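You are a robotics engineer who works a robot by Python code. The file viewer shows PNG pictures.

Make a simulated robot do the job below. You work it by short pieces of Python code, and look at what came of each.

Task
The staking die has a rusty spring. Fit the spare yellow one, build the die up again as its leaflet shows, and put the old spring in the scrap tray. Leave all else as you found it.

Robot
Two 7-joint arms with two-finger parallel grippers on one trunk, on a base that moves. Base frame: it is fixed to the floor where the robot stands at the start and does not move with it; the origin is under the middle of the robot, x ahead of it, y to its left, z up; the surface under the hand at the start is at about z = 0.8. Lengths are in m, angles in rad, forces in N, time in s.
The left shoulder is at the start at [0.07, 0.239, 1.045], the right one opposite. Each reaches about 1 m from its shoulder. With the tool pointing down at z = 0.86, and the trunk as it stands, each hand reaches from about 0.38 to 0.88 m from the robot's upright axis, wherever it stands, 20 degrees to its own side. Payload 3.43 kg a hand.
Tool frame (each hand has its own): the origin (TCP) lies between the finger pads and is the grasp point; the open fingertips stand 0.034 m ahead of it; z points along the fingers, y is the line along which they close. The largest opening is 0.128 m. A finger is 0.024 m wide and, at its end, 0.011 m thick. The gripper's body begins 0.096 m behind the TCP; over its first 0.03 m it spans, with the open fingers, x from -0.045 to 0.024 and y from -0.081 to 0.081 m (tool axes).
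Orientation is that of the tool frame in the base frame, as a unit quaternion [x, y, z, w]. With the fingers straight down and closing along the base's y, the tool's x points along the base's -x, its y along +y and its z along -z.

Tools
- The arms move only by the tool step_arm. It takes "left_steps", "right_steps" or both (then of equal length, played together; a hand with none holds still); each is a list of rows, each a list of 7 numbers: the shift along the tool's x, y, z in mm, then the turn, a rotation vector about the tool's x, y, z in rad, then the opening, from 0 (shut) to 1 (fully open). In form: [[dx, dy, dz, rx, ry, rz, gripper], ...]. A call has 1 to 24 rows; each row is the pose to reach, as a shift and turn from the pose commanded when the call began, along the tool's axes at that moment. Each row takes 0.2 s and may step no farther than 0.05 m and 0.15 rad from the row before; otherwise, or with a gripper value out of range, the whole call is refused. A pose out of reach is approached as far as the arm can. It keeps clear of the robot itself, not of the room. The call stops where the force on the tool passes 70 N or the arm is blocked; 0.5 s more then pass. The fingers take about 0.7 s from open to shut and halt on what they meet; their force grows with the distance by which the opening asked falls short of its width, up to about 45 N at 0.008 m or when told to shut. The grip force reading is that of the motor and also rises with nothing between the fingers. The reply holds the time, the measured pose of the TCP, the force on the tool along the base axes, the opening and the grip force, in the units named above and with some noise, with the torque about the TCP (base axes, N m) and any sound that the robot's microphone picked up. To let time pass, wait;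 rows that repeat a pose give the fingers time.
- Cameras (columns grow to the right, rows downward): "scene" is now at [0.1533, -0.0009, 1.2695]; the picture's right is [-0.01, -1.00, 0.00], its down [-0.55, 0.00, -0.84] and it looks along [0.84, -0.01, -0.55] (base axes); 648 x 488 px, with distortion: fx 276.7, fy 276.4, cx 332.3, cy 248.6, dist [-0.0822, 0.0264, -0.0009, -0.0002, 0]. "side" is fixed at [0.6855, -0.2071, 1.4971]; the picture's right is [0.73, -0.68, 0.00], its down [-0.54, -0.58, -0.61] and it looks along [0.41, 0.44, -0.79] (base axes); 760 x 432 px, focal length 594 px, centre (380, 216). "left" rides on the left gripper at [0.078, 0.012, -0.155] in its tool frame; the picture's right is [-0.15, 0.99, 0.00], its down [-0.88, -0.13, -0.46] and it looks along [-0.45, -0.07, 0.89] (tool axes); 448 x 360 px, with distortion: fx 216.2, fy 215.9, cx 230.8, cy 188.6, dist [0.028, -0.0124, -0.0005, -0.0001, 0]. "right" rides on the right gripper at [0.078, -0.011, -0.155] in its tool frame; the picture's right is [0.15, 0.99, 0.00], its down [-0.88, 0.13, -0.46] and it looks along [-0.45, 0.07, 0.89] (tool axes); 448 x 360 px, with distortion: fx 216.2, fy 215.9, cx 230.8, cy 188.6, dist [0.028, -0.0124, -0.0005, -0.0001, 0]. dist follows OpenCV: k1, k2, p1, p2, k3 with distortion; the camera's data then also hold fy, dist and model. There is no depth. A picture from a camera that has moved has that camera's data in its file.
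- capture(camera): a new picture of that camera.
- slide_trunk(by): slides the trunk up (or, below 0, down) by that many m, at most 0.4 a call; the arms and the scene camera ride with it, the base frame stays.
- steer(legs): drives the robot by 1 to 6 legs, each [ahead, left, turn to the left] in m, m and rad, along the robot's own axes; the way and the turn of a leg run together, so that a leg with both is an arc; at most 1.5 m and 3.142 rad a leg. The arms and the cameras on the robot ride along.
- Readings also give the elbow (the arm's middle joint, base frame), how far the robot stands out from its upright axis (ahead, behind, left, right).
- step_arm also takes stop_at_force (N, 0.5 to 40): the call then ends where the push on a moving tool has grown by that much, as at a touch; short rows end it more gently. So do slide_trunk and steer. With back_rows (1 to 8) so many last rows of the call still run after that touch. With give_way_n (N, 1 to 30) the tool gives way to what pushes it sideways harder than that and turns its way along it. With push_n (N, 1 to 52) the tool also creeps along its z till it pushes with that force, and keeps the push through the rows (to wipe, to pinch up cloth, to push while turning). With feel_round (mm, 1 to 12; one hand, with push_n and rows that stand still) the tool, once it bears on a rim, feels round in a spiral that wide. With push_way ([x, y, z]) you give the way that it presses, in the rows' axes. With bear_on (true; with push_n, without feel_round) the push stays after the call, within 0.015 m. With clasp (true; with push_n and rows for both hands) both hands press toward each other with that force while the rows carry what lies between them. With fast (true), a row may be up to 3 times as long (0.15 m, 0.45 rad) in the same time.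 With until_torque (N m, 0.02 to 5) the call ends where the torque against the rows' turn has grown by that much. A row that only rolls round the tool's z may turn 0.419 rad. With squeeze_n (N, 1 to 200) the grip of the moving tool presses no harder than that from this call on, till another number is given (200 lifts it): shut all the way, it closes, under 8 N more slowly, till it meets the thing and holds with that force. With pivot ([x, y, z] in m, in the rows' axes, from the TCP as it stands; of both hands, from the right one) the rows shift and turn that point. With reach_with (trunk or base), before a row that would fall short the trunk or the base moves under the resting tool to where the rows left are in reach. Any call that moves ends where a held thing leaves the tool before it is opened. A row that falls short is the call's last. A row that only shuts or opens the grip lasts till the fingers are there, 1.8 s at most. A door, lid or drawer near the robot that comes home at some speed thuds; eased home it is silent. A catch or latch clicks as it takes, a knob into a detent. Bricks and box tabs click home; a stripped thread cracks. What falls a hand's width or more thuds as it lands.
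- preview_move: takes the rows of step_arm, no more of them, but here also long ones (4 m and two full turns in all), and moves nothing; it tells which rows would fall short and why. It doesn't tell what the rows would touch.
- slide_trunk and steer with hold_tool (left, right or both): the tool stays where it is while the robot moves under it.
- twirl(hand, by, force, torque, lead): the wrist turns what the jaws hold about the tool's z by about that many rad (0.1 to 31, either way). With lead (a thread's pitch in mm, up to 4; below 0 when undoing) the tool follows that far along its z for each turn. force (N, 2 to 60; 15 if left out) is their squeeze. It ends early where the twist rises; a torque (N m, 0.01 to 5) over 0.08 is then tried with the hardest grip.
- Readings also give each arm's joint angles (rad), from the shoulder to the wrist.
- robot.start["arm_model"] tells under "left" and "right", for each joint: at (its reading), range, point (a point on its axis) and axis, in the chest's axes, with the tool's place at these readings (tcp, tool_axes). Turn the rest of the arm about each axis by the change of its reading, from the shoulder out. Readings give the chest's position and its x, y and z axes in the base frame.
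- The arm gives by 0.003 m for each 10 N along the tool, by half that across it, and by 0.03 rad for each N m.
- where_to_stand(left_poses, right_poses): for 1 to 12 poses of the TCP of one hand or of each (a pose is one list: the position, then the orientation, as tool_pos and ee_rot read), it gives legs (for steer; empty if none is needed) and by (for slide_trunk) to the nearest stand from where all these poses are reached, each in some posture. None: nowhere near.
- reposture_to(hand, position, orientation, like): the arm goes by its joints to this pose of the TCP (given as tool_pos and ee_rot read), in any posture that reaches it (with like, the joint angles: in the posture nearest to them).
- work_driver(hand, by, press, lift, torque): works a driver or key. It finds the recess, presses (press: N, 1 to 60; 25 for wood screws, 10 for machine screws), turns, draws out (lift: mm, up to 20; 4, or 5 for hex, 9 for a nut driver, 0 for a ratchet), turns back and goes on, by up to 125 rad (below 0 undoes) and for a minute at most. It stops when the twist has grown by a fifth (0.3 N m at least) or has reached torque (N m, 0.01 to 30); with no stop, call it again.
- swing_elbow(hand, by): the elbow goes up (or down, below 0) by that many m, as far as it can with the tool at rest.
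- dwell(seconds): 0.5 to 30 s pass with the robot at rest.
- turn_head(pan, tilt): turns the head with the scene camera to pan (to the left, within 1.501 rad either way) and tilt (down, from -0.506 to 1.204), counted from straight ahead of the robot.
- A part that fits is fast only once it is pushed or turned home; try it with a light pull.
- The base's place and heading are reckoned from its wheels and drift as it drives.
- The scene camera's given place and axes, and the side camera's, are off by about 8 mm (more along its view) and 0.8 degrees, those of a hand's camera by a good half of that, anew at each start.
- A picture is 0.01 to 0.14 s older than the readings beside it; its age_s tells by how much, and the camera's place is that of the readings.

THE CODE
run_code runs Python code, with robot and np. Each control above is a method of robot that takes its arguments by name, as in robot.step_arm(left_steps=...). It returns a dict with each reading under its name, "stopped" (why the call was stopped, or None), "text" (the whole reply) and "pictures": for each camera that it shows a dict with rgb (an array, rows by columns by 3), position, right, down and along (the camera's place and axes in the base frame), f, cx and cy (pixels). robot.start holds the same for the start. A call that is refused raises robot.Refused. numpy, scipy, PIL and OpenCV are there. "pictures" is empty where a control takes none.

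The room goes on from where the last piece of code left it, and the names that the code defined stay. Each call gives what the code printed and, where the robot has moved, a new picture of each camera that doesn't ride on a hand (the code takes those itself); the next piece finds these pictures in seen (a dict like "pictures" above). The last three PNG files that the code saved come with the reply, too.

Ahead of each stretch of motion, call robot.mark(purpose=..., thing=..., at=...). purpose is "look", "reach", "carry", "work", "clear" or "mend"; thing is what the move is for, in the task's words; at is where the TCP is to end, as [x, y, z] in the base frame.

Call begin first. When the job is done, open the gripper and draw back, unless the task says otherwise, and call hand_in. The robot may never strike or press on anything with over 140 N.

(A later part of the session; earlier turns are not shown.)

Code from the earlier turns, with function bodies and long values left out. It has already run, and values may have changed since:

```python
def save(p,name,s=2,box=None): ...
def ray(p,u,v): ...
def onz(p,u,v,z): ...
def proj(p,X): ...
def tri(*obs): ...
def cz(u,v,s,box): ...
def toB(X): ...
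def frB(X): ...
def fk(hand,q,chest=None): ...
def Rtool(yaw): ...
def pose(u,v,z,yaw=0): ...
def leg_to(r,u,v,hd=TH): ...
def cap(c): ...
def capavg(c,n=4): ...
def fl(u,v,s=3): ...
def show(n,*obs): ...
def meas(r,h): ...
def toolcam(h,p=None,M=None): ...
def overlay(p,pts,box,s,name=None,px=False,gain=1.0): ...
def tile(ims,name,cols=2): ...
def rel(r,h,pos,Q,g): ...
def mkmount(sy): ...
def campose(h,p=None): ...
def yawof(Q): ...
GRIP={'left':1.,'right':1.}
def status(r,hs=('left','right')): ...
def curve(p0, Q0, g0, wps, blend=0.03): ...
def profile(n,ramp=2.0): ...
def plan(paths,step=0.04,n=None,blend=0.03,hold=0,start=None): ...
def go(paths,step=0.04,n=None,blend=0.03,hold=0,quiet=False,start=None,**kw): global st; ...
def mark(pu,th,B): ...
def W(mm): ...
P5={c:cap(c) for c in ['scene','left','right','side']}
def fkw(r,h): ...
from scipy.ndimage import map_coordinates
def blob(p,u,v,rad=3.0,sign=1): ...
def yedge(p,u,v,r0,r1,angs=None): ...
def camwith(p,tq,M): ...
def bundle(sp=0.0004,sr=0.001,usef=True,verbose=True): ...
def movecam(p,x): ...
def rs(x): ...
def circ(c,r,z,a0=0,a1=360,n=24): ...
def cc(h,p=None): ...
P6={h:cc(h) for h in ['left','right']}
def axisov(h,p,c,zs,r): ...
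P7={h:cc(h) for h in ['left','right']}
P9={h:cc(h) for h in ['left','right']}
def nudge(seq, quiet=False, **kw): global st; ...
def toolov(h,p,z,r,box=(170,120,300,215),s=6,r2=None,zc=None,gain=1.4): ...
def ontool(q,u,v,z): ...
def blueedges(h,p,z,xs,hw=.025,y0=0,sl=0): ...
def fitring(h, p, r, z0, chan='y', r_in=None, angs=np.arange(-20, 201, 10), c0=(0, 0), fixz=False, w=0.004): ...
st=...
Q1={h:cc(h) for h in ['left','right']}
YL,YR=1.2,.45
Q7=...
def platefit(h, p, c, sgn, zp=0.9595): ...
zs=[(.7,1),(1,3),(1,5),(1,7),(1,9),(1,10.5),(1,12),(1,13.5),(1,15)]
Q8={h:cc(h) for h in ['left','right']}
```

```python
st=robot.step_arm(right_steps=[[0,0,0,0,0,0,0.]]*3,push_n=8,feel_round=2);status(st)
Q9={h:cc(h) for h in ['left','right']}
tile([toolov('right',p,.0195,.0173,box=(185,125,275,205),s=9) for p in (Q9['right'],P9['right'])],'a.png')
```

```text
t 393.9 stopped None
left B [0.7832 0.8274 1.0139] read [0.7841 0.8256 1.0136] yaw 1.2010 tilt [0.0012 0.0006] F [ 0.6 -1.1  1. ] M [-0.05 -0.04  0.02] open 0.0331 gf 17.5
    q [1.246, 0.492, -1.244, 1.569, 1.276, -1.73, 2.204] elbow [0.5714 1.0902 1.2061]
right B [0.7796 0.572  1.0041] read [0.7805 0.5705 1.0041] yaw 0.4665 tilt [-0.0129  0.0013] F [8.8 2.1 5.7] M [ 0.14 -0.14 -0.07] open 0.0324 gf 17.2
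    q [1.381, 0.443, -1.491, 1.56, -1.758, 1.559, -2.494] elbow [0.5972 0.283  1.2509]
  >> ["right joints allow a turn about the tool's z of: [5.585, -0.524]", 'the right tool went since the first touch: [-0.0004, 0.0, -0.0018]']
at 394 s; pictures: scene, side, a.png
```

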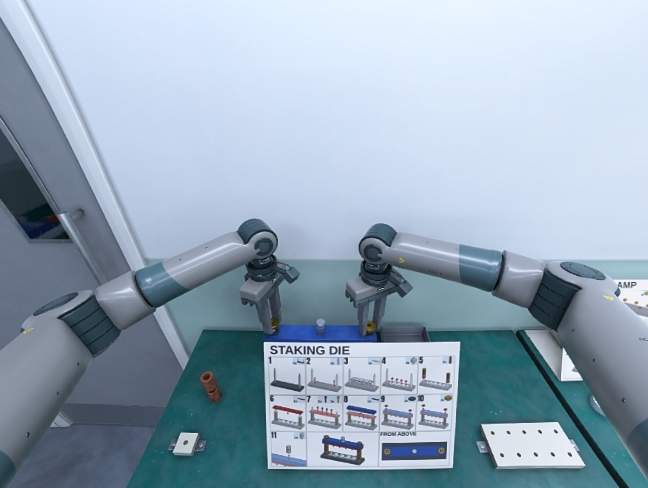

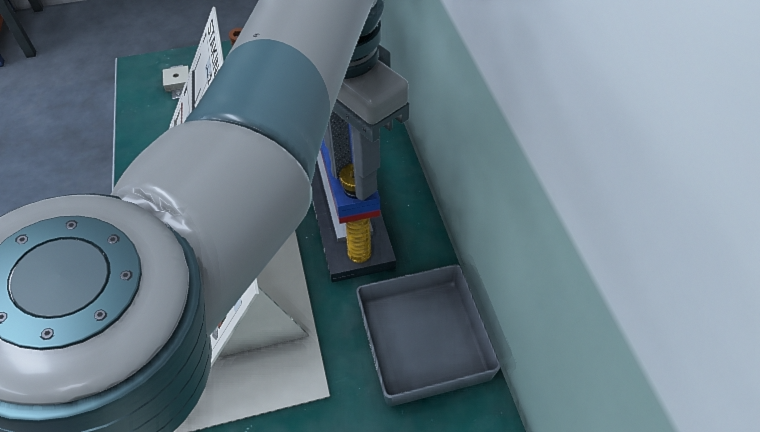

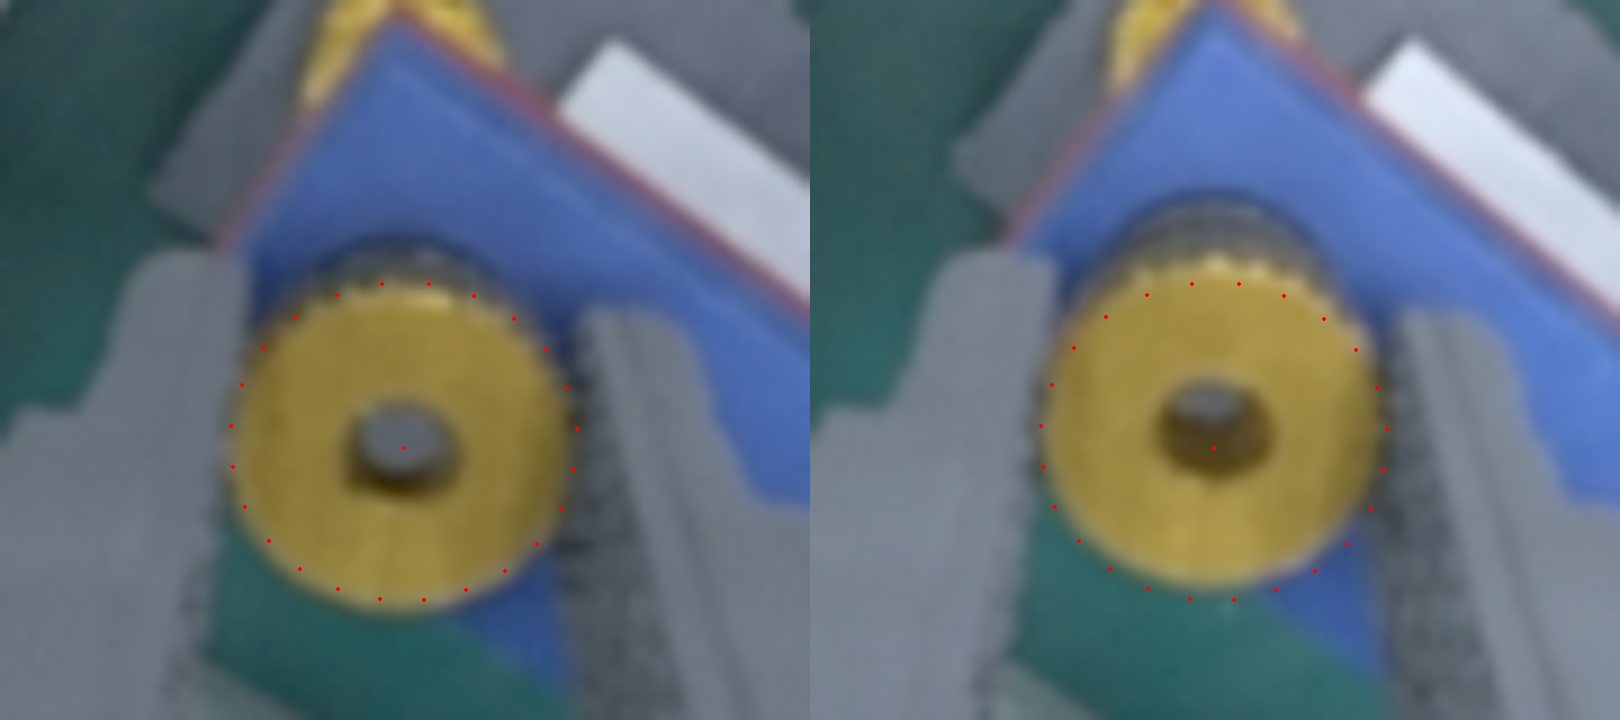

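```python
nudge({'left':[([.2,-.2,0],0,0)]*6,'right':[([1.7*k,.3*k,0],0,0) for k in (.5,1,1,1,1,1)]},push_n=6)
Q9={h:cc(h) for h in ['left','right']}
tile([toolov(h,Q9[h],.0195,.0173,box=(185,125,275,205),s=9) for h in Q9],'a.png')
```

```text
t 395.3 stopped None
left B [0.7832 0.8256 1.0125] read [0.7841 0.8252 1.0132] yaw 1.2015 tilt [-0.0037  0.0015] F [ 2.4 -0.7  6.1] M [-0.06 -0.14 -0.04] open 0.0331 gf 17.3
    q [1.244, 0.492, -1.244, 1.569, 1.272, -1.726, 2.203] elbow [0.5735 1.0886 1.2082]
right B [0.7802 0.5708 1.0042] read [0.7804 0.5705 1.0041] yaw 0.4554 tilt [-0.0129 -0.0009] F [3.  2.4 4. ] M [ 0.17 -0.16  0.01] open 0.0324 gf 17.6
    q [1.381, 0.443, -1.491, 1.559, -1.759, 1.559, -2.484] elbow [0.5972 0.283  1.2509]
  >> ["left joints allow a turn about the tool's z of: [5.236, -0.873]", "right joints allow a turn about the tool's z of: [5.585, -0.524]"]
at 395 s; pictures: scene, side, a.png
```

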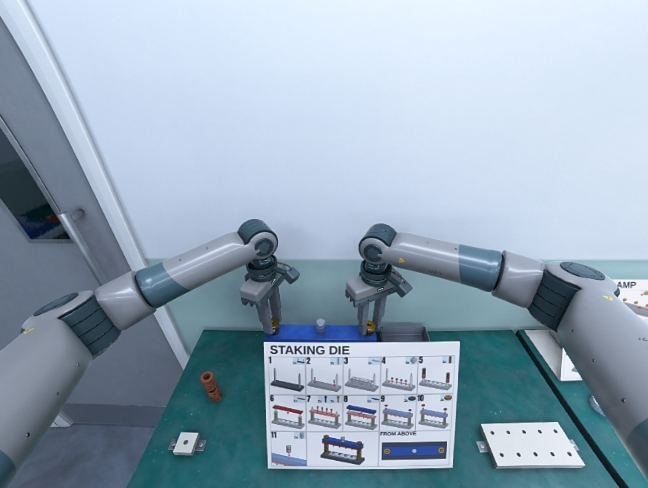

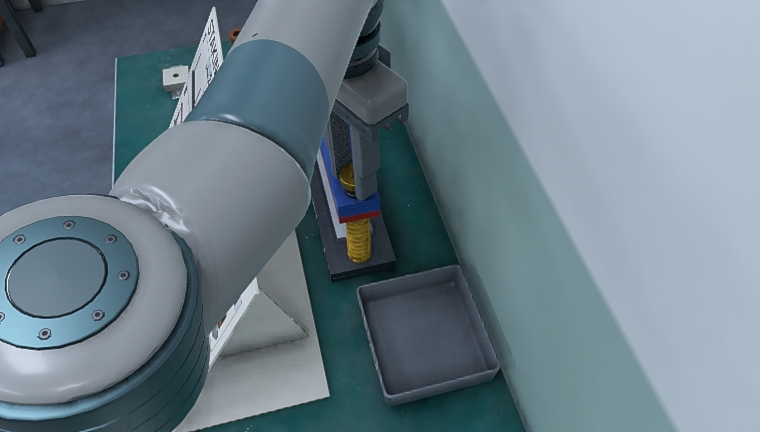

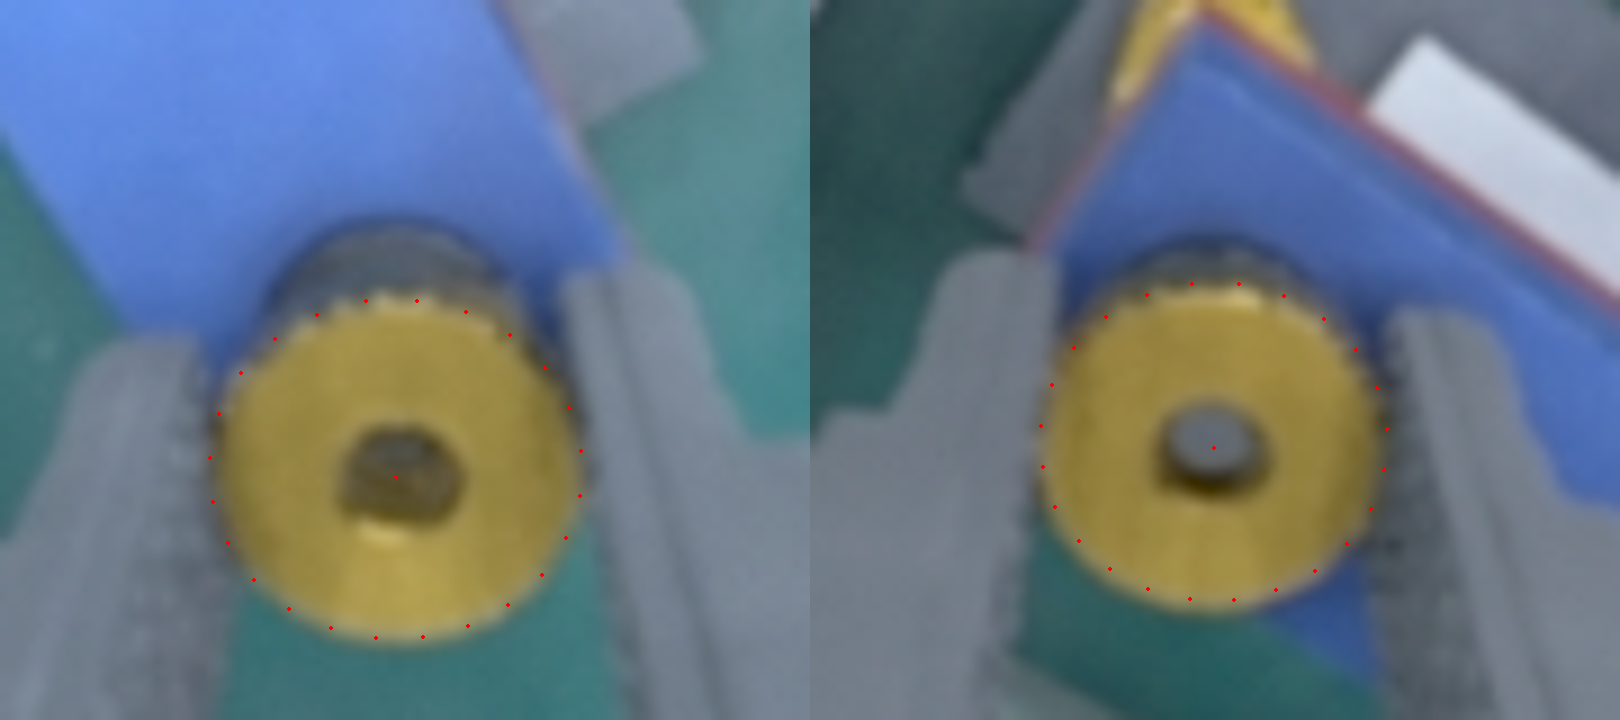

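```python
nudge({'left':[([1.3*k,.2*k,0],0,0) for k in (.4,.8,1,1,1,1,1,1)]},push_n=6)
Q9={h:cc(h) for h in ['left','right']}
tile([toolov(h,Q9[h],.0195,.0173,box=(185,125,275,205),s=9) for h in Q9],'a.png')
```

```text
t 397.1 stopped None
left B [0.7841 0.8261 1.0068] read [0.7838 0.8259 1.0062] yaw 1.2004 tilt [0.0003 0.0031] F [-1.5 -0.2  5.4] M [-0.01 -0.02  0.03] open 0.0331 gf 16.9
    q [1.236, 0.487, -1.246, 1.555, 1.265, -1.717, 2.194] elbow [0.5712 1.0877 1.2065]
  >> ["left joints allow a turn about the tool's z of: [5.236, -0.873]"]
at 397 s; pictures: scene, side, a.png
```

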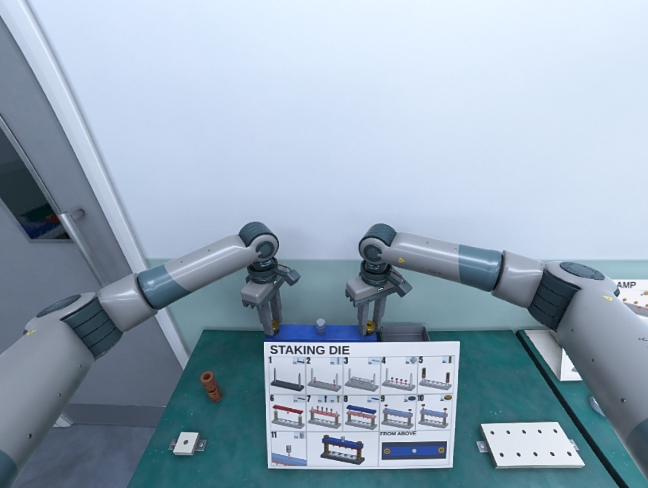

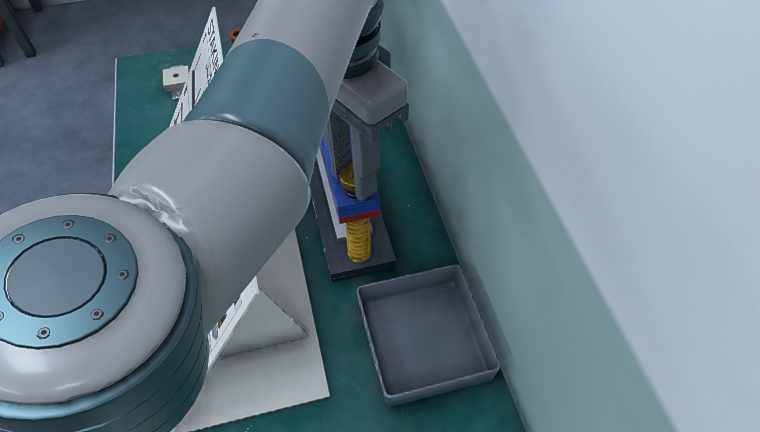

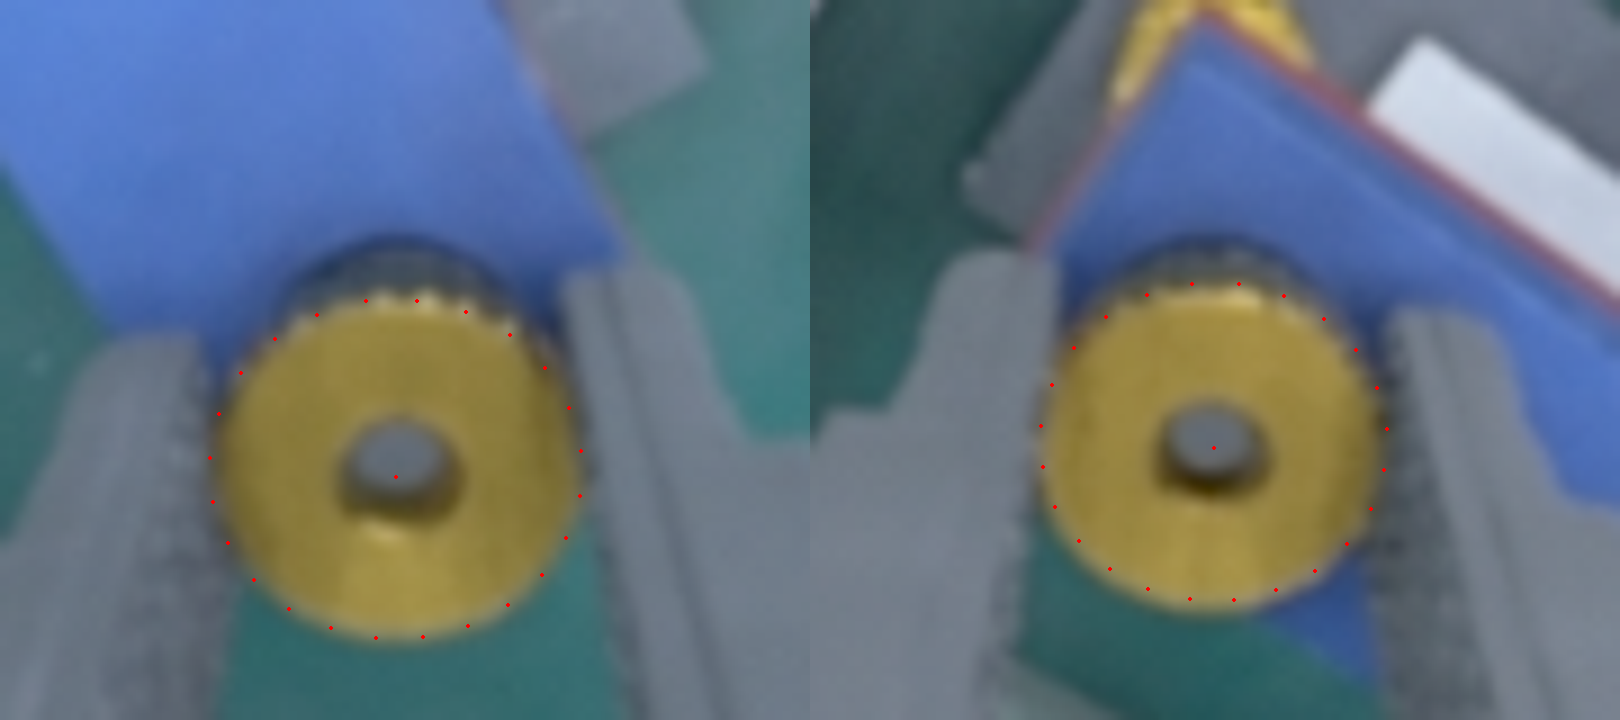

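```python
mark('work','left nut of the die (tighten)',[.7843,.8265,.9995])
st=robot.twirl(hand='left',by=31,force=18,torque=0.6,lead=1.5);status(st)
QA={h:cc(h) for h in ['left','right']}
z=toB(campose('left')[0])[2]-.980
tile([toolov('left',QA['left'],z,.0173,box=(185,125,275,205),s=9),toolov('left',P6['left'],.02,.0173,box=(185,125,275,205),s=9)],'a.png')
```

```text
t 458.3 stopped None
left B [0.7831 0.8267 1.0019] read [0.785  0.8256 1.0008] yaw 2.5958 tilt [-0.0114 -0.012 ] F [-0.6 -0.2 -0.6] M [-0.01 -0.02  0.01] open 0.0512 gf 0.1
    q [1.229, 0.487, -1.253, 1.564, 1.246, -1.716, -2.686] elbow [0.5713 1.0889 1.2011]
right B [0.7814 0.5717 1.0031] read [0.7803 0.5705 1.0041] yaw 0.4553 tilt [-0.0116  0.0023] F [2.1 1.4 5.1] M [ 0.08 -0.06 -0.03] open 0.0324 gf 18.0
    q [1.379, 0.442, -1.492, 1.557, -1.759, 1.559, -2.484] elbow [0.5957 0.2831 1.2481]
  >> ['fingers rolled: 20.595', 'strokes: 7']
at 458 s; pictures: scene, side, a.png
```

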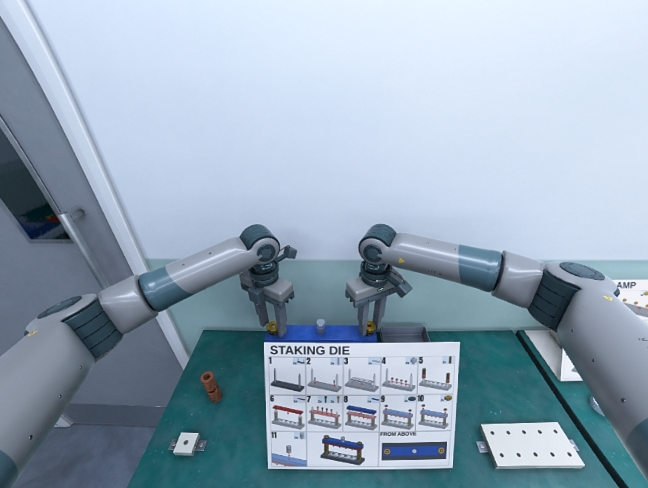

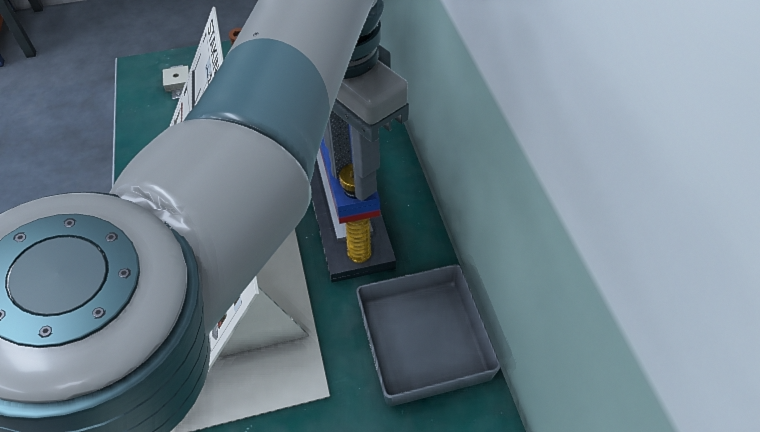

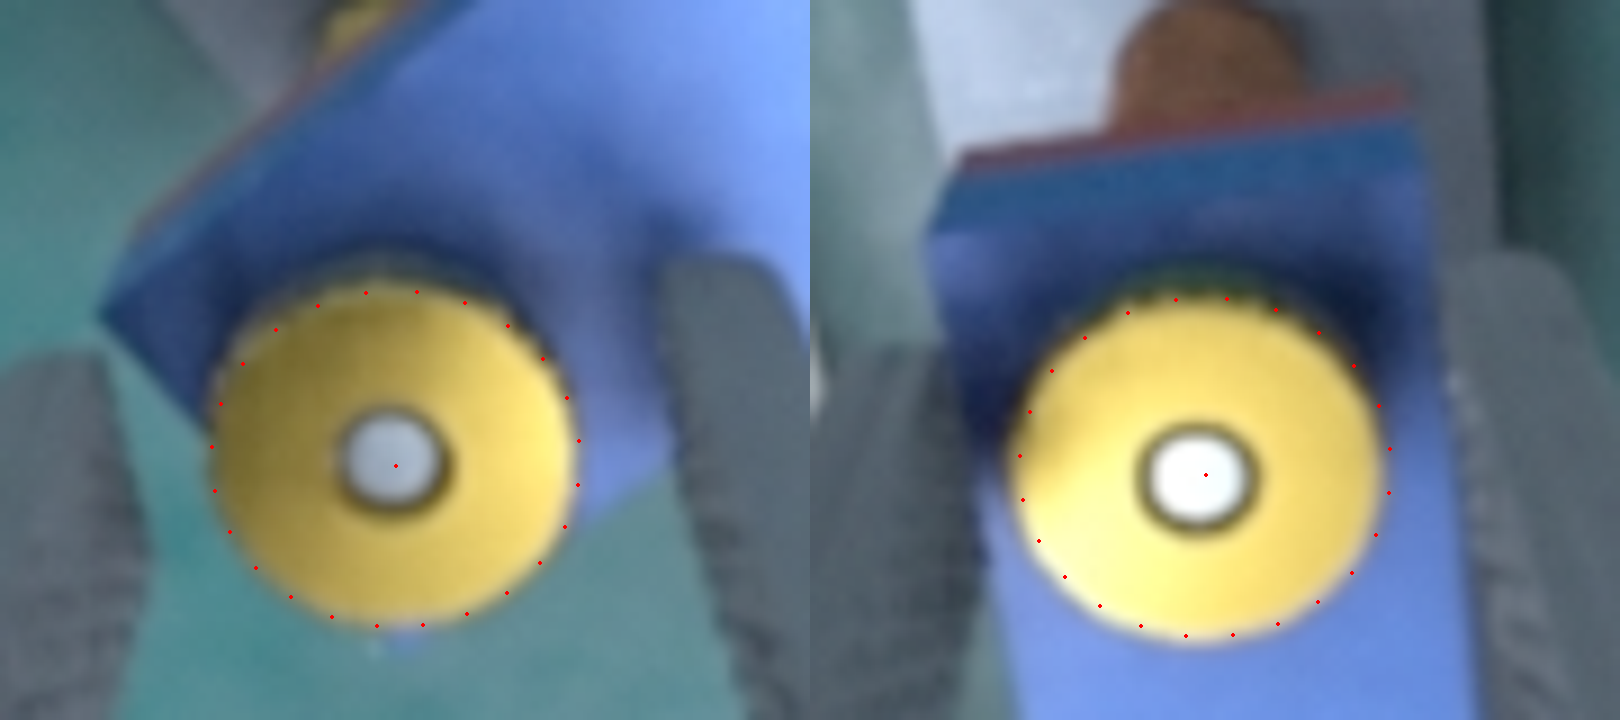

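```python
st=robot.twirl(hand='left',by=15,force=18,torque=0.6,lead=1.5);status(st)
QA={h:cc(h) for h in ['left','right']}
z=toB(campose('left')[0])[2]-.980
tile([toolov('left',QA['left'],z,.0173,box=(185,125,275,205),s=9),toolov('left',P6['left'],.02,.0173,box=(185,125,275,205),s=9)],'a.png')
```

```text
t 518.7 stopped None
left B [0.7817 0.828  0.9982] read [0.7835 0.8263 0.9969] yaw 2.5969 tilt [-0.0155 -0.0138] F [-0.4 -0.2  0.6] M [0.04 0.05 0.  ] open 0.051 gf 0.2
    q [1.203, 0.483, -1.227, 1.567, 1.218, -1.73, -2.691] elbow [0.5658 1.0874 1.1966]
right B [0.7812 0.5717 1.003 ] read [0.7801 0.5704 1.004 ] yaw 0.4551 tilt [-0.0111  0.0027] F [1.5 1.9 5.8] M [ 0.1  -0.04 -0.02] open 0.0324 gf 17.6
    q [1.377, 0.442, -1.492, 1.557, -1.759, 1.559, -2.484] elbow [0.5957 0.2831 1.2481]
  >> ['fingers rolled: 12.566', 'strokes: 7']
at 519 s; pictures: scene, side, a.png
```

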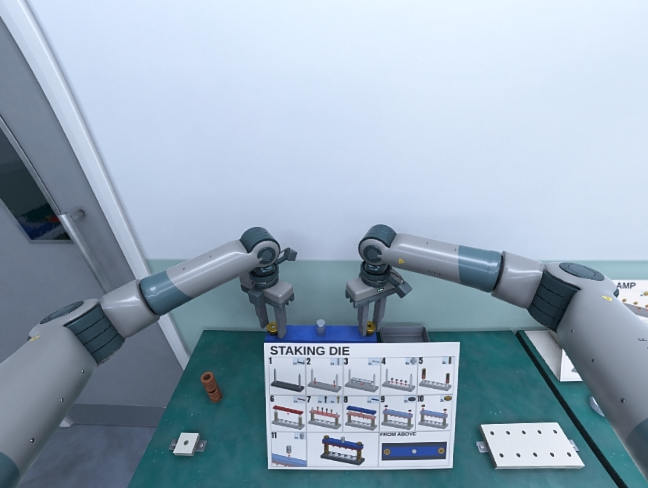

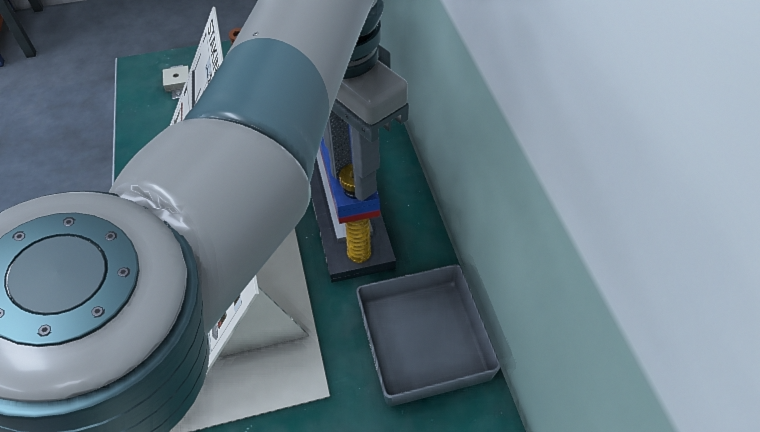

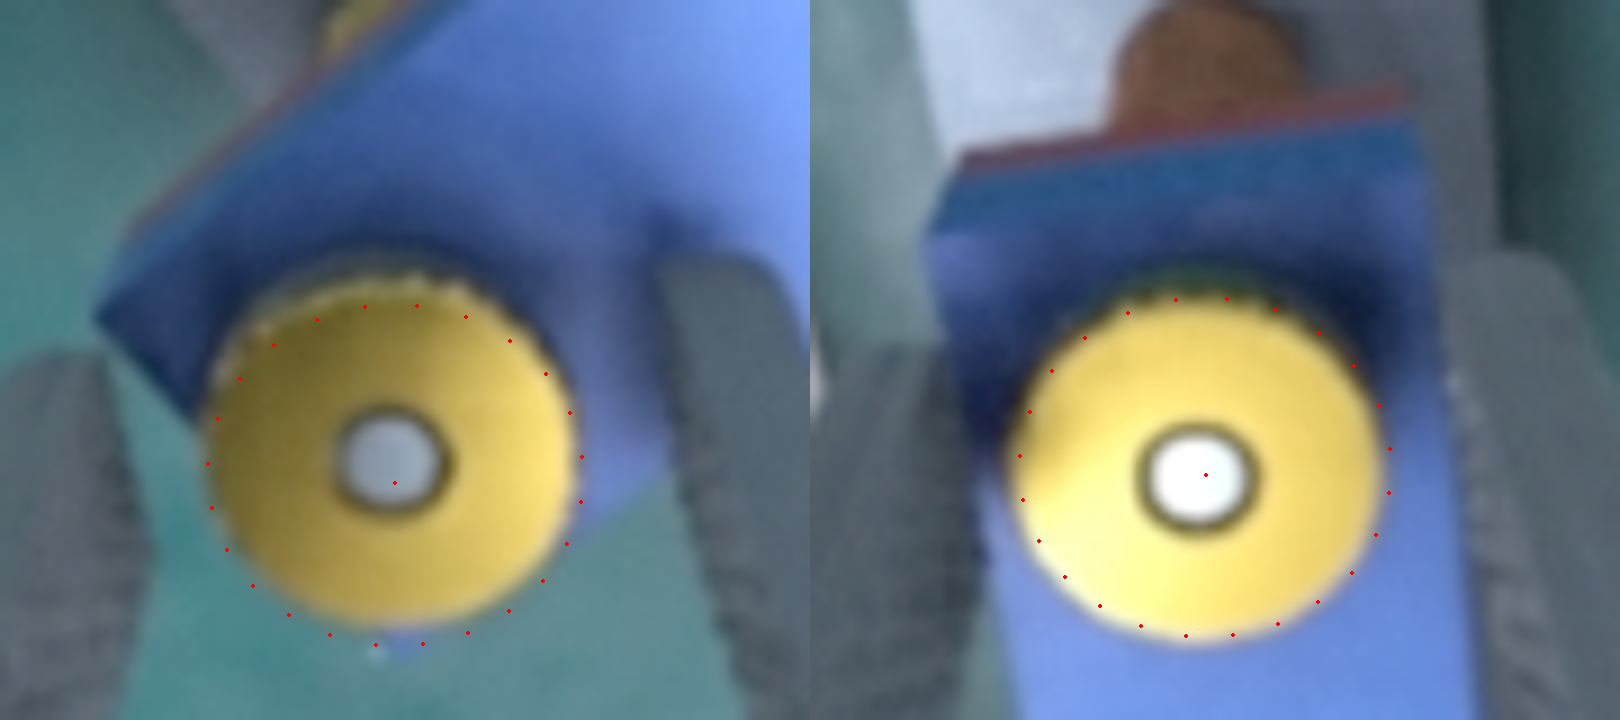

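```python
def depth(h,p,z,c0=(0,0),angs=np.arange(-10,191,8)):
    n=fitring(h,p,.0173,z,angs=angs,fixz=True,c0=c0,w=.003)[0]
    q=toolcam(h,p);uv=proj(q,n/1000)[0];b=blob(p,*uv,rad=6.2)
    s=ontool(q,*b,z)*1000
    ca=q['position']*1000;k=np.hypot(*(ca[:2]-n[:2]))/(z*1000-ca[2]);d=(ca[:2]-n[:2])/np.hypot(*(ca[:2]-n[:2]))
    return n[:2],(s-n)[:2].round(2),round(float((s-n)[:2]@d/k),2)
print('orig L',depth('left',P6['left'],.020),depth('left',P5['left'],.062,(0,.009)))
print('after 2 turns',depth('left',P7['left'],.0195))
print('on start',depth('left',Q9['left'],.0195,angs=np.arange(30,151,6)))
print('now',depth('left',QA['left'],.018,(.002,0)))
print('orig R',depth('right',P6['right'],.020),'R now',depth('right',QA['right'],.0185,angs=np.arange(30,151,6)))
print(st['text'])
```

```text
orig L (array([-0.16, -0.96]), array([0.02, 0.11]), 0.09) (array([-0.25,  8.97]), array([-0.3 , -0.04]), -0.84)
after 2 turns (array([0.94, 0.37]), array([1.75, 0.18]), 3.91)
on start (array([0.3, 0.2]), array([2.16, 0.26]), 4.81)
now (array([ 2.52, -0.1 ]), array([-0.17,  0.23]), -0.29)
orig R (array([ 1.66, -0.17]), array([-0.51,  0.09]), -1.22) R now (array([-0.37, -0.37]), array([2.37, 0.02]), 5.32)
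clock: 518.7
left_tool_pos: [1.0816, 0.3561, 0.9969]
left_ee_rot: [0.868, -0.496, 0.007, -0.007]
left_ft_force: [-0.4, 0.0, 0.6]
left_mean force: [0.34, 0.19, -0.06]
left_moment: [0.06, 0.03, 0.0]
left_opening: 0.051
left_finger_force: 0.2
left_joint angles: [1.203, 0.483, -1.227, 1.567, 1.218, -1.73, -2.691]
left_elbow: [1.0137, 0.6892, 1.1966]
right_tool_pos: [0.9573, 0.1324, 1.004]
right_ee_rot: [0.02, 1.0, -0.004, 0.004]
right_ft_force: [2.2, 1.0, 5.8]
right_mean force: [3.1, 0.16, 5.35]
right_moment: [0.07, -0.08, -0.02]
right_opening: 0.0324
right_finger_force: 17.6
right_joint angles: [1.377, 0.442, -1.492, 1.557, -1.759, 1.559, -2.484]
right_elbow: [0.6587, -0.0332, 1.2481]
trunk travel left (down, up): [-0.805, 0.135]
robot x, y, heading: [0.4303, 0.5329, -0.49]
stands out: [0.737, 0.299, 0.494, 0.466]
chest position: [0.4363, 0.5309, 1.3259]
chest axes: [[0.882, -0.4712, -0.0047], [0.4712, 0.882, -0.0004], [0.0044, -0.0019, 1.0]]
head pan, tilt: [-0.009, 0.576]
fingers rolled: 12.566
strokes: 7
at 519 s; pictures: none, as the robot has not moved
```

```python
g=W(48)
rows=[[1.2,0,-1.0,0,0,0,g]]+[[1.2,0,-1.0,0,0,-a,g] for a in (.25,.65,1.05,1.45,1.85,2.1)]
st=robot.step_arm(left_steps=rows);GRIP['left']=g;status(st,['left'])
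QB=cc('left');z=toB(campose('left')[0])[2]-.980
print(depth('left',QB,z))
toolov('left',QB,z,.0173,box=(185,125,275,205),s=9).save('a.png')
```

```text
t 520.7 stopped None
left B [0.7831 0.8239 0.9984] read [0.7834 0.8258 0.9991] yaw -1.5858 tilt [-0.0158 -0.019 ] F [ 0.4 -0.3 -0.2] M [-0.03 -0.01 -0.02] open 0.0483 gf 0.1
    q [1.122, 0.445, -1.084, 1.566, 1.126, -1.833, -0.628] elbow [0.5646 1.0723 1.1647]
  >> ["left joints allow a turn about the tool's z of: [2.443, -3.665]"]
(array([2.23, 0.41]), array([0.06, 0.12]), 0.19)
at 521 s; pictures: scene, side, a.png
```

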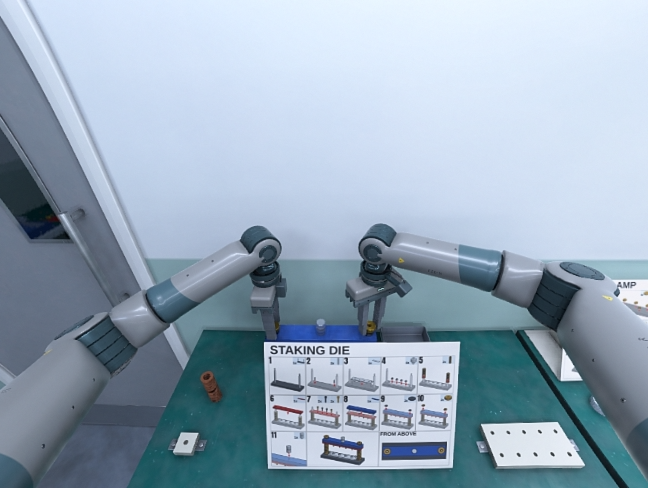

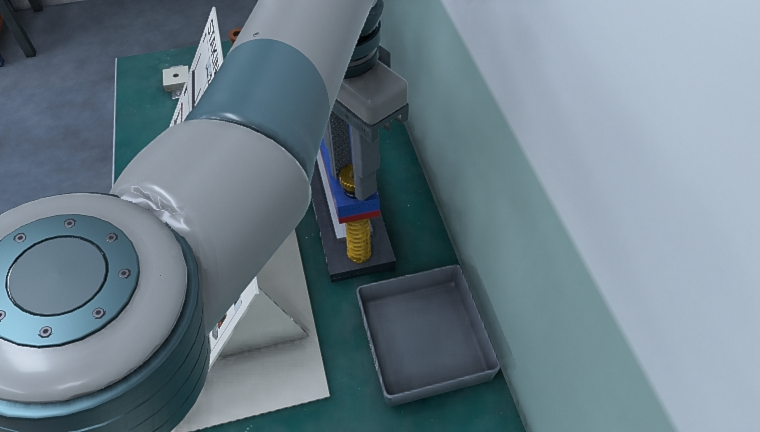

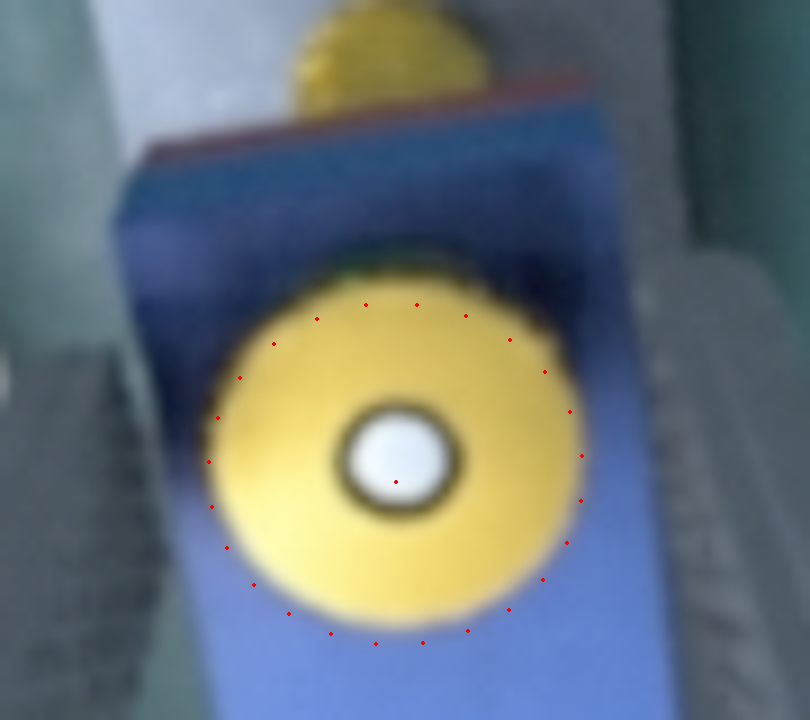

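```python
rows=plan({'left':[([.7838,.8264,.9995],-1.586,W(42))]},n=3)['left_steps'];rows+=[rows[-1][:6]+[0.]]*2
st=robot.step_arm(left_steps=rows,squeeze_n=200);GRIP['left']=0.;status(st,['left'])
QC=cc('left')
if np.linalg.norm(st['left_ft_force'])<12:
    st=robot.step_arm(left_steps=[[0,0,a*1.25/6.283,0,0,float(a),0.] for a in np.arange(1,21)*.1],until_torque=0.5);status(st,['left'])
QD=cc('left')
tile([toolov('left',p,.0195,.0173,box=(185,125,275,205),s=9) for p in (QC,QD)],'a.png')
```

```text
t 522.3 stopped None
left B [0.7851 0.8282 1.0003] read [0.7845 0.8284 0.9987] yaw -1.5861 tilt [-0.0005  0.0069] F [-3.  -1.5  1. ] M [0.05 0.04 0.05] open 0.0327 gf 44.9
    q [1.161, 0.471, -1.136, 1.553, 1.194, -1.78, -0.628] elbow [0.5654 1.0844 1.1779]
  >> ["left joints allow a turn about the tool's z of: [2.443, -3.665]"]
t 524.0 stopped stopped in row 4 (left hand): the torque grew by the amount asked; the commanded pose is now the measured one
left B [0.7843 0.8285 1.    ] read [0.7851 0.8295 0.9994] yaw -1.8613 tilt [0.0027 0.0023] F [-0.1  0.3 -0.4] M [ 0.01 -0.03 -0.27] open 0.032 gf 44.6
    q [1.178, 0.476, -1.166, 1.55, 1.213, -1.765, -0.897] elbow [0.565  1.0843 1.1836]
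  >> ["left joints allow a turn about the tool's z of: [2.094, -4.014]", 'stopped in row 4 (left hand): the torque grew by the amount asked; the commanded pose is now the measured one']
at 524 s; pictures: scene, side, a.png
```

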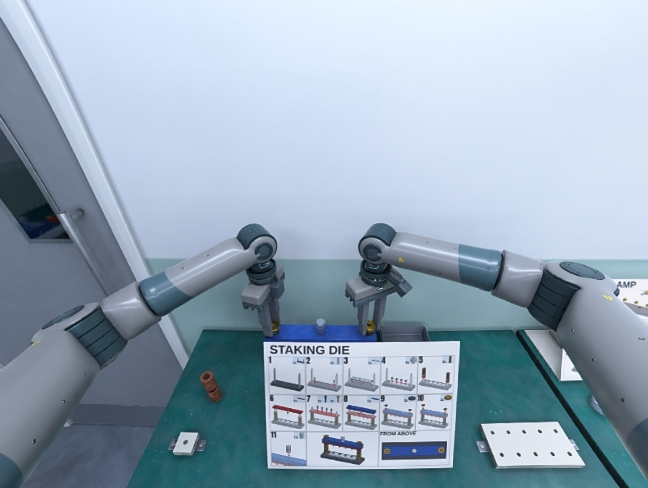

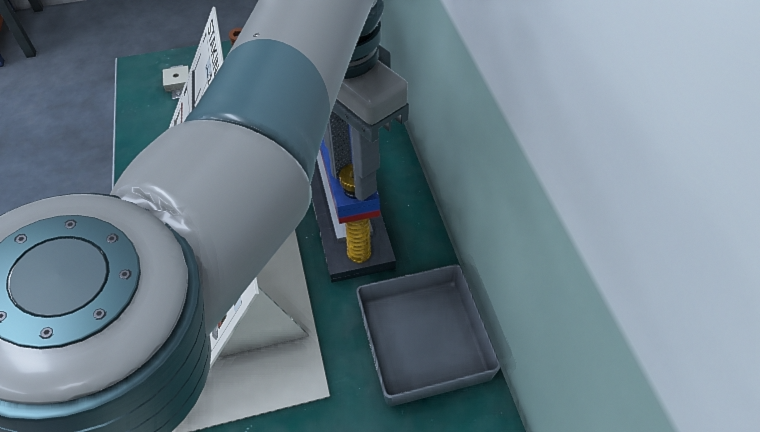

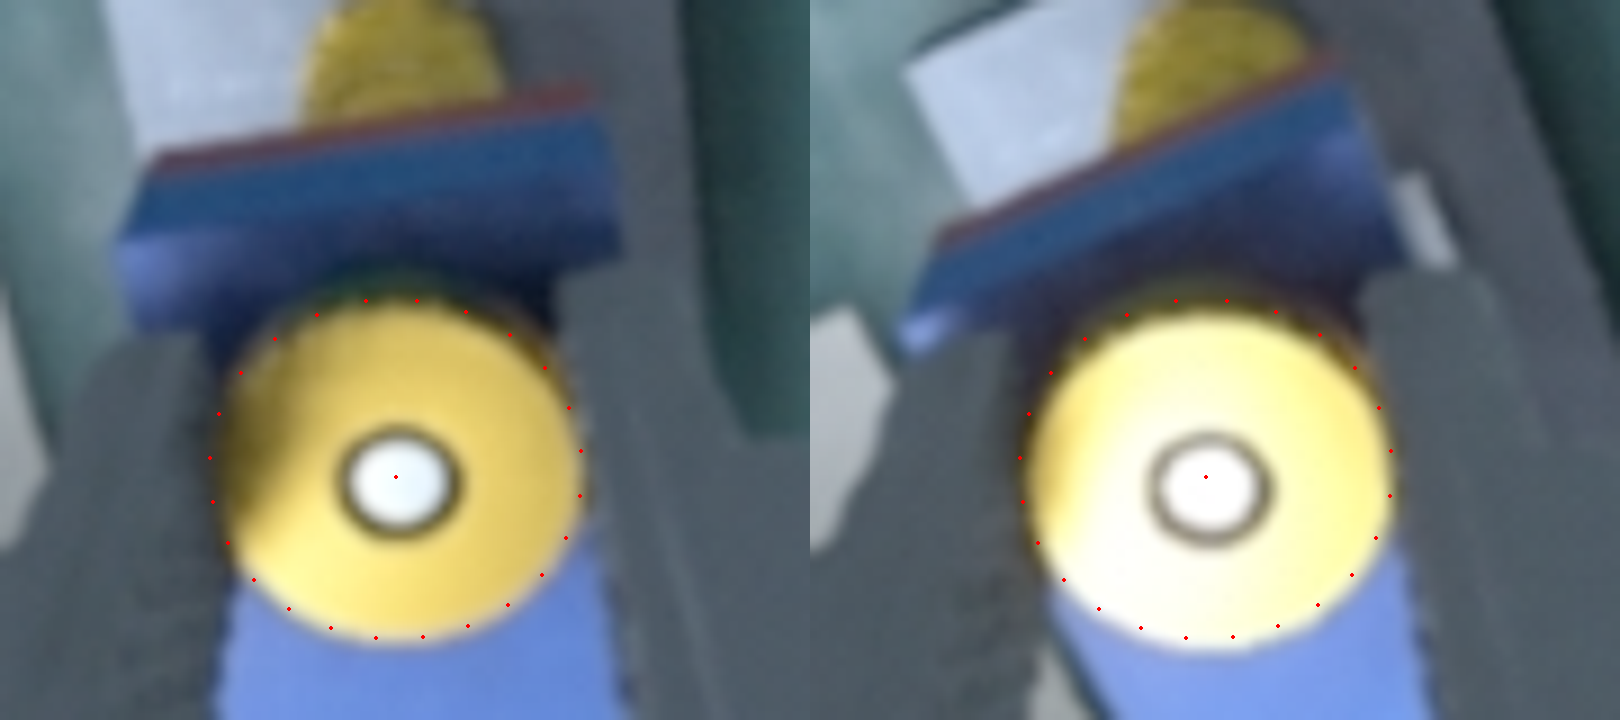

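```python
nudge({'left':[([0,0,0],0,W(50))]*2,'right':[([.5,.3,0],[0,.008,0],0)]*2})
mark('work','right nut of the die (tighten)',[.7815,.571,.9995])
st=robot.twirl(hand='right',by=21,force=22,torque=0.35,lead=1.4);status(st)
QE=cc('right');z=toB(campose('right')[0])[2]-.980
print(depth('right',QE,z))
tile([toolov('right',QE,z,.0173,box=(185,125,275,205),s=9),toolov('right',P6['right'],.02,.0173,box=(185,125,275,205),s=9)],'a.png')
```

```text
t 524.4 stopped None
left B [0.7847 0.8275 1.0005] read [0.7858 0.8284 1.0003] yaw -1.8563 tilt [0.0032 0.0039] F [-0.2 -0.2 -0.2] M [-0.01 -0.02 -0.03] open 0.0501 gf 0.0
    q [1.178, 0.475, -1.164, 1.548, 1.211, -1.765, -0.892] elbow [0.565  1.0843 1.1836]
right B [0.7808 0.5704 1.0047] read [0.7802 0.5704 1.004 ] yaw 0.4557 tilt [-0.0022  0.0046] F [-1.  -0.9 -0.1] M [-0.05 -0.1  -0.02] open 0.0324 gf 17.7
    q [1.382, 0.438, -1.491, 1.548, -1.751, 1.566, -2.489] elbow [0.5947 0.2826 1.25  ]
  >> ["left joints allow a turn about the tool's z of: [2.094, -4.014]", "right joints allow a turn about the tool's z of: [5.585, -0.524]"]
t 587.1 stopped None
left B [0.7848 0.8279 1.0004] read [0.7859 0.8288 1.0002] yaw -1.8536 tilt [0.0036 0.0039] F [ 0.1 -0.5 -0.6] M [-0.05 -0.05  0.01] open 0.0501 gf 0.1
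    q [1.178, 0.475, -1.164, 1.55, 1.213, -1.765, -0.888] elbow [0.565  1.0843 1.1836]
right B [0.7814 0.5732 0.9972] read [0.7814 0.571  0.9975] yaw 1.4992 tilt [0.0095 0.0021] F [-0.1 -1.  -0.6] M [ 0.04  0.   -0.01] open 0.0506 gf 0.0
    q [1.169, 0.382, -1.161, 1.525, -1.958, 1.792, 2.669] elbow [0.5792 0.3064 1.176 ]
  >> ['fingers rolled: 20.944', 'strokes: 7']
(array([ 2.17, -0.11]), array([0.2 , 0.09]), 0.43)
at 587 s; pictures: scene, side, a.png
```

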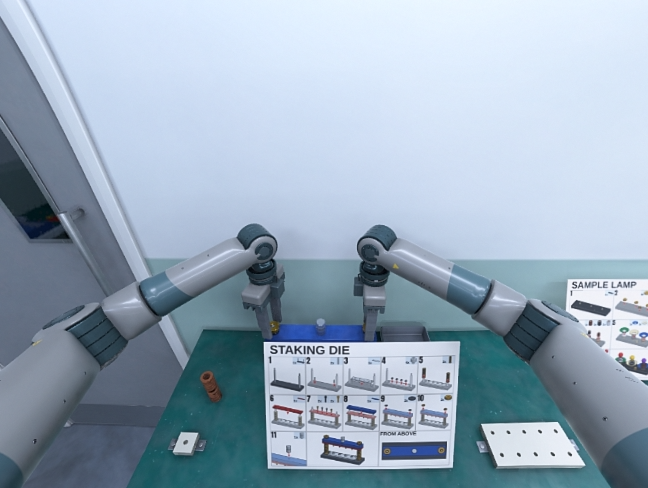

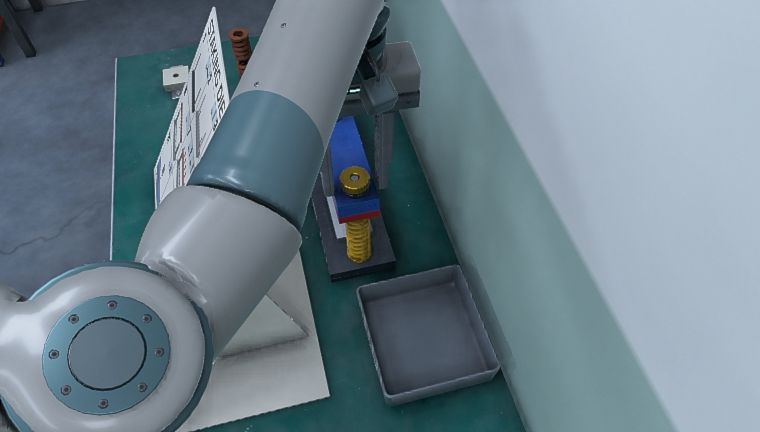

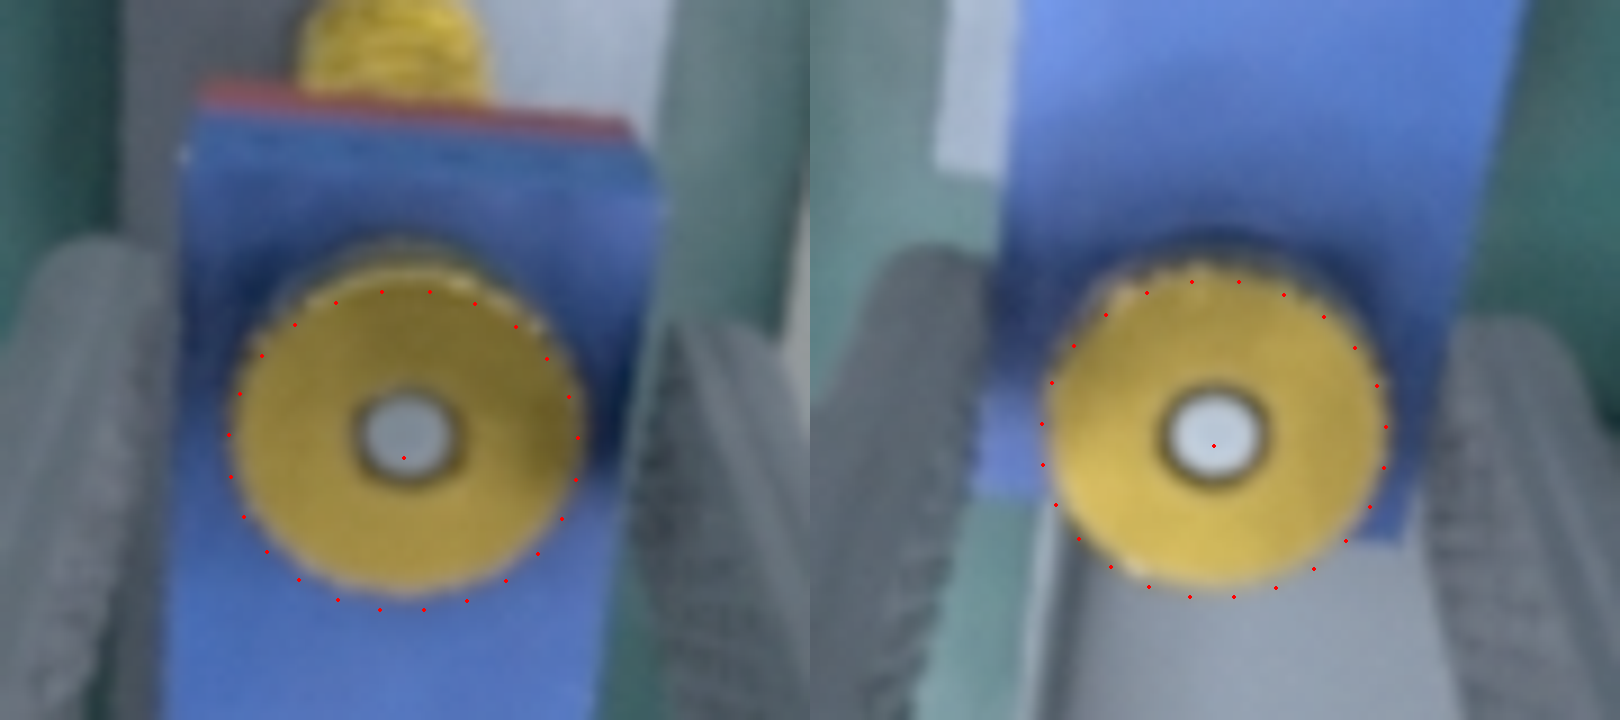

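```python
g=W(48)
rows=[[1.0,0,-1.5,0,0,-a,g] for a in (.0,.25,.65,1.05,1.45,1.85,2.25,2.65,3.0,3.2)]
st=robot.step_arm(right_steps=rows);GRIP['right']=g;status(st,['right'])
QF=cc('right');t,Q=campose('right');z=toB(t)[2]-.980
n,_,dp=depth('right',QF,z);nb=toB(t+Q.apply([n[0]/1000,n[1]/1000,z]));print(n,dp,nb)
if np.abs(n).max()<4:
    rows=plan({'right':[([nb[0],nb[1],.9995],yawof(Q)[0],W(42))]},n=2)['right_steps'];rows+=[rows[-1][:6]+[0.]]*2
    st=robot.step_arm(right_steps=rows,squeeze_n=200);GRIP['right']=0.;status(st,['right'])
    if np.linalg.norm(st['right_ft_force'])<12:
        st=robot.step_arm(right_steps=[[0,0,a*1.25/6.283,0,0,float(a),0.] for a in np.arange(1,25)*.12],until_torque=0.5);status(st,['right'])
QG=cc('right');print(depth('right',QG,.0195,angs=np.arange(30,151,6)))
tile([toolov('right',p,.0195,.0173,box=(185,125,275,205),s=9) for p in (QF,QG)],'a.png')
```

```text
t 589.7 stopped None
right B [0.7811 0.5697 0.998 ] read [0.781  0.57   0.9995] yaw -1.5779 tilt [0.0019 0.0034] F [-0.5  0.5  0.1] M [ 0.01 -0.02  0.05] open 0.0472 gf 0.0
    q [1.347, 0.431, -1.449, 1.534, -1.777, 1.592, -0.471] elbow [0.5903 0.29   1.2373]
  >> ["right joints allow a turn about the tool's z of: [3.665, -2.443]"]
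[ 1.85 -0.64] 0.3 [0.7804 0.5715 0.98  ]
t 591.2 stopped None
right B [0.7806 0.5687 0.9992] read [0.7814 0.5703 0.9997] yaw -1.5801 tilt [ 0.0047 -0.0031] F [ 1.2 -2.4  0.5] M [-0.03 -0.04  0.02] open 0.0323 gf 45.0
    q [1.347, 0.433, -1.445, 1.536, -1.773, 1.592, -0.471] elbow [0.5937 0.2846 1.2397]
  >> ["right joints allow a turn about the tool's z of: [3.665, -2.443]"]
t 596.5 stopped None
right B [0.7801 0.5721 0.9984] read [0.7801 0.5708 0.9994] yaw 1.8266 tilt [-0.001   0.0037] F [ 1.3 -6.4  0.1] M [-0.22 -0.04  0.04] open 0.0322 gf 45.3
    q [1.203, 0.398, -1.211, 1.539, -1.93, 1.758, 2.365] elbow [0.5849 0.2977 1.1843]
  >> ["right joints allow a turn about the tool's z of: [0.698, -5.411]"]
(array([ 0.81, -0.21]), array([ 0.  , -0.05]), 0.03)
at 596 s; pictures: scene, side, a.png
```

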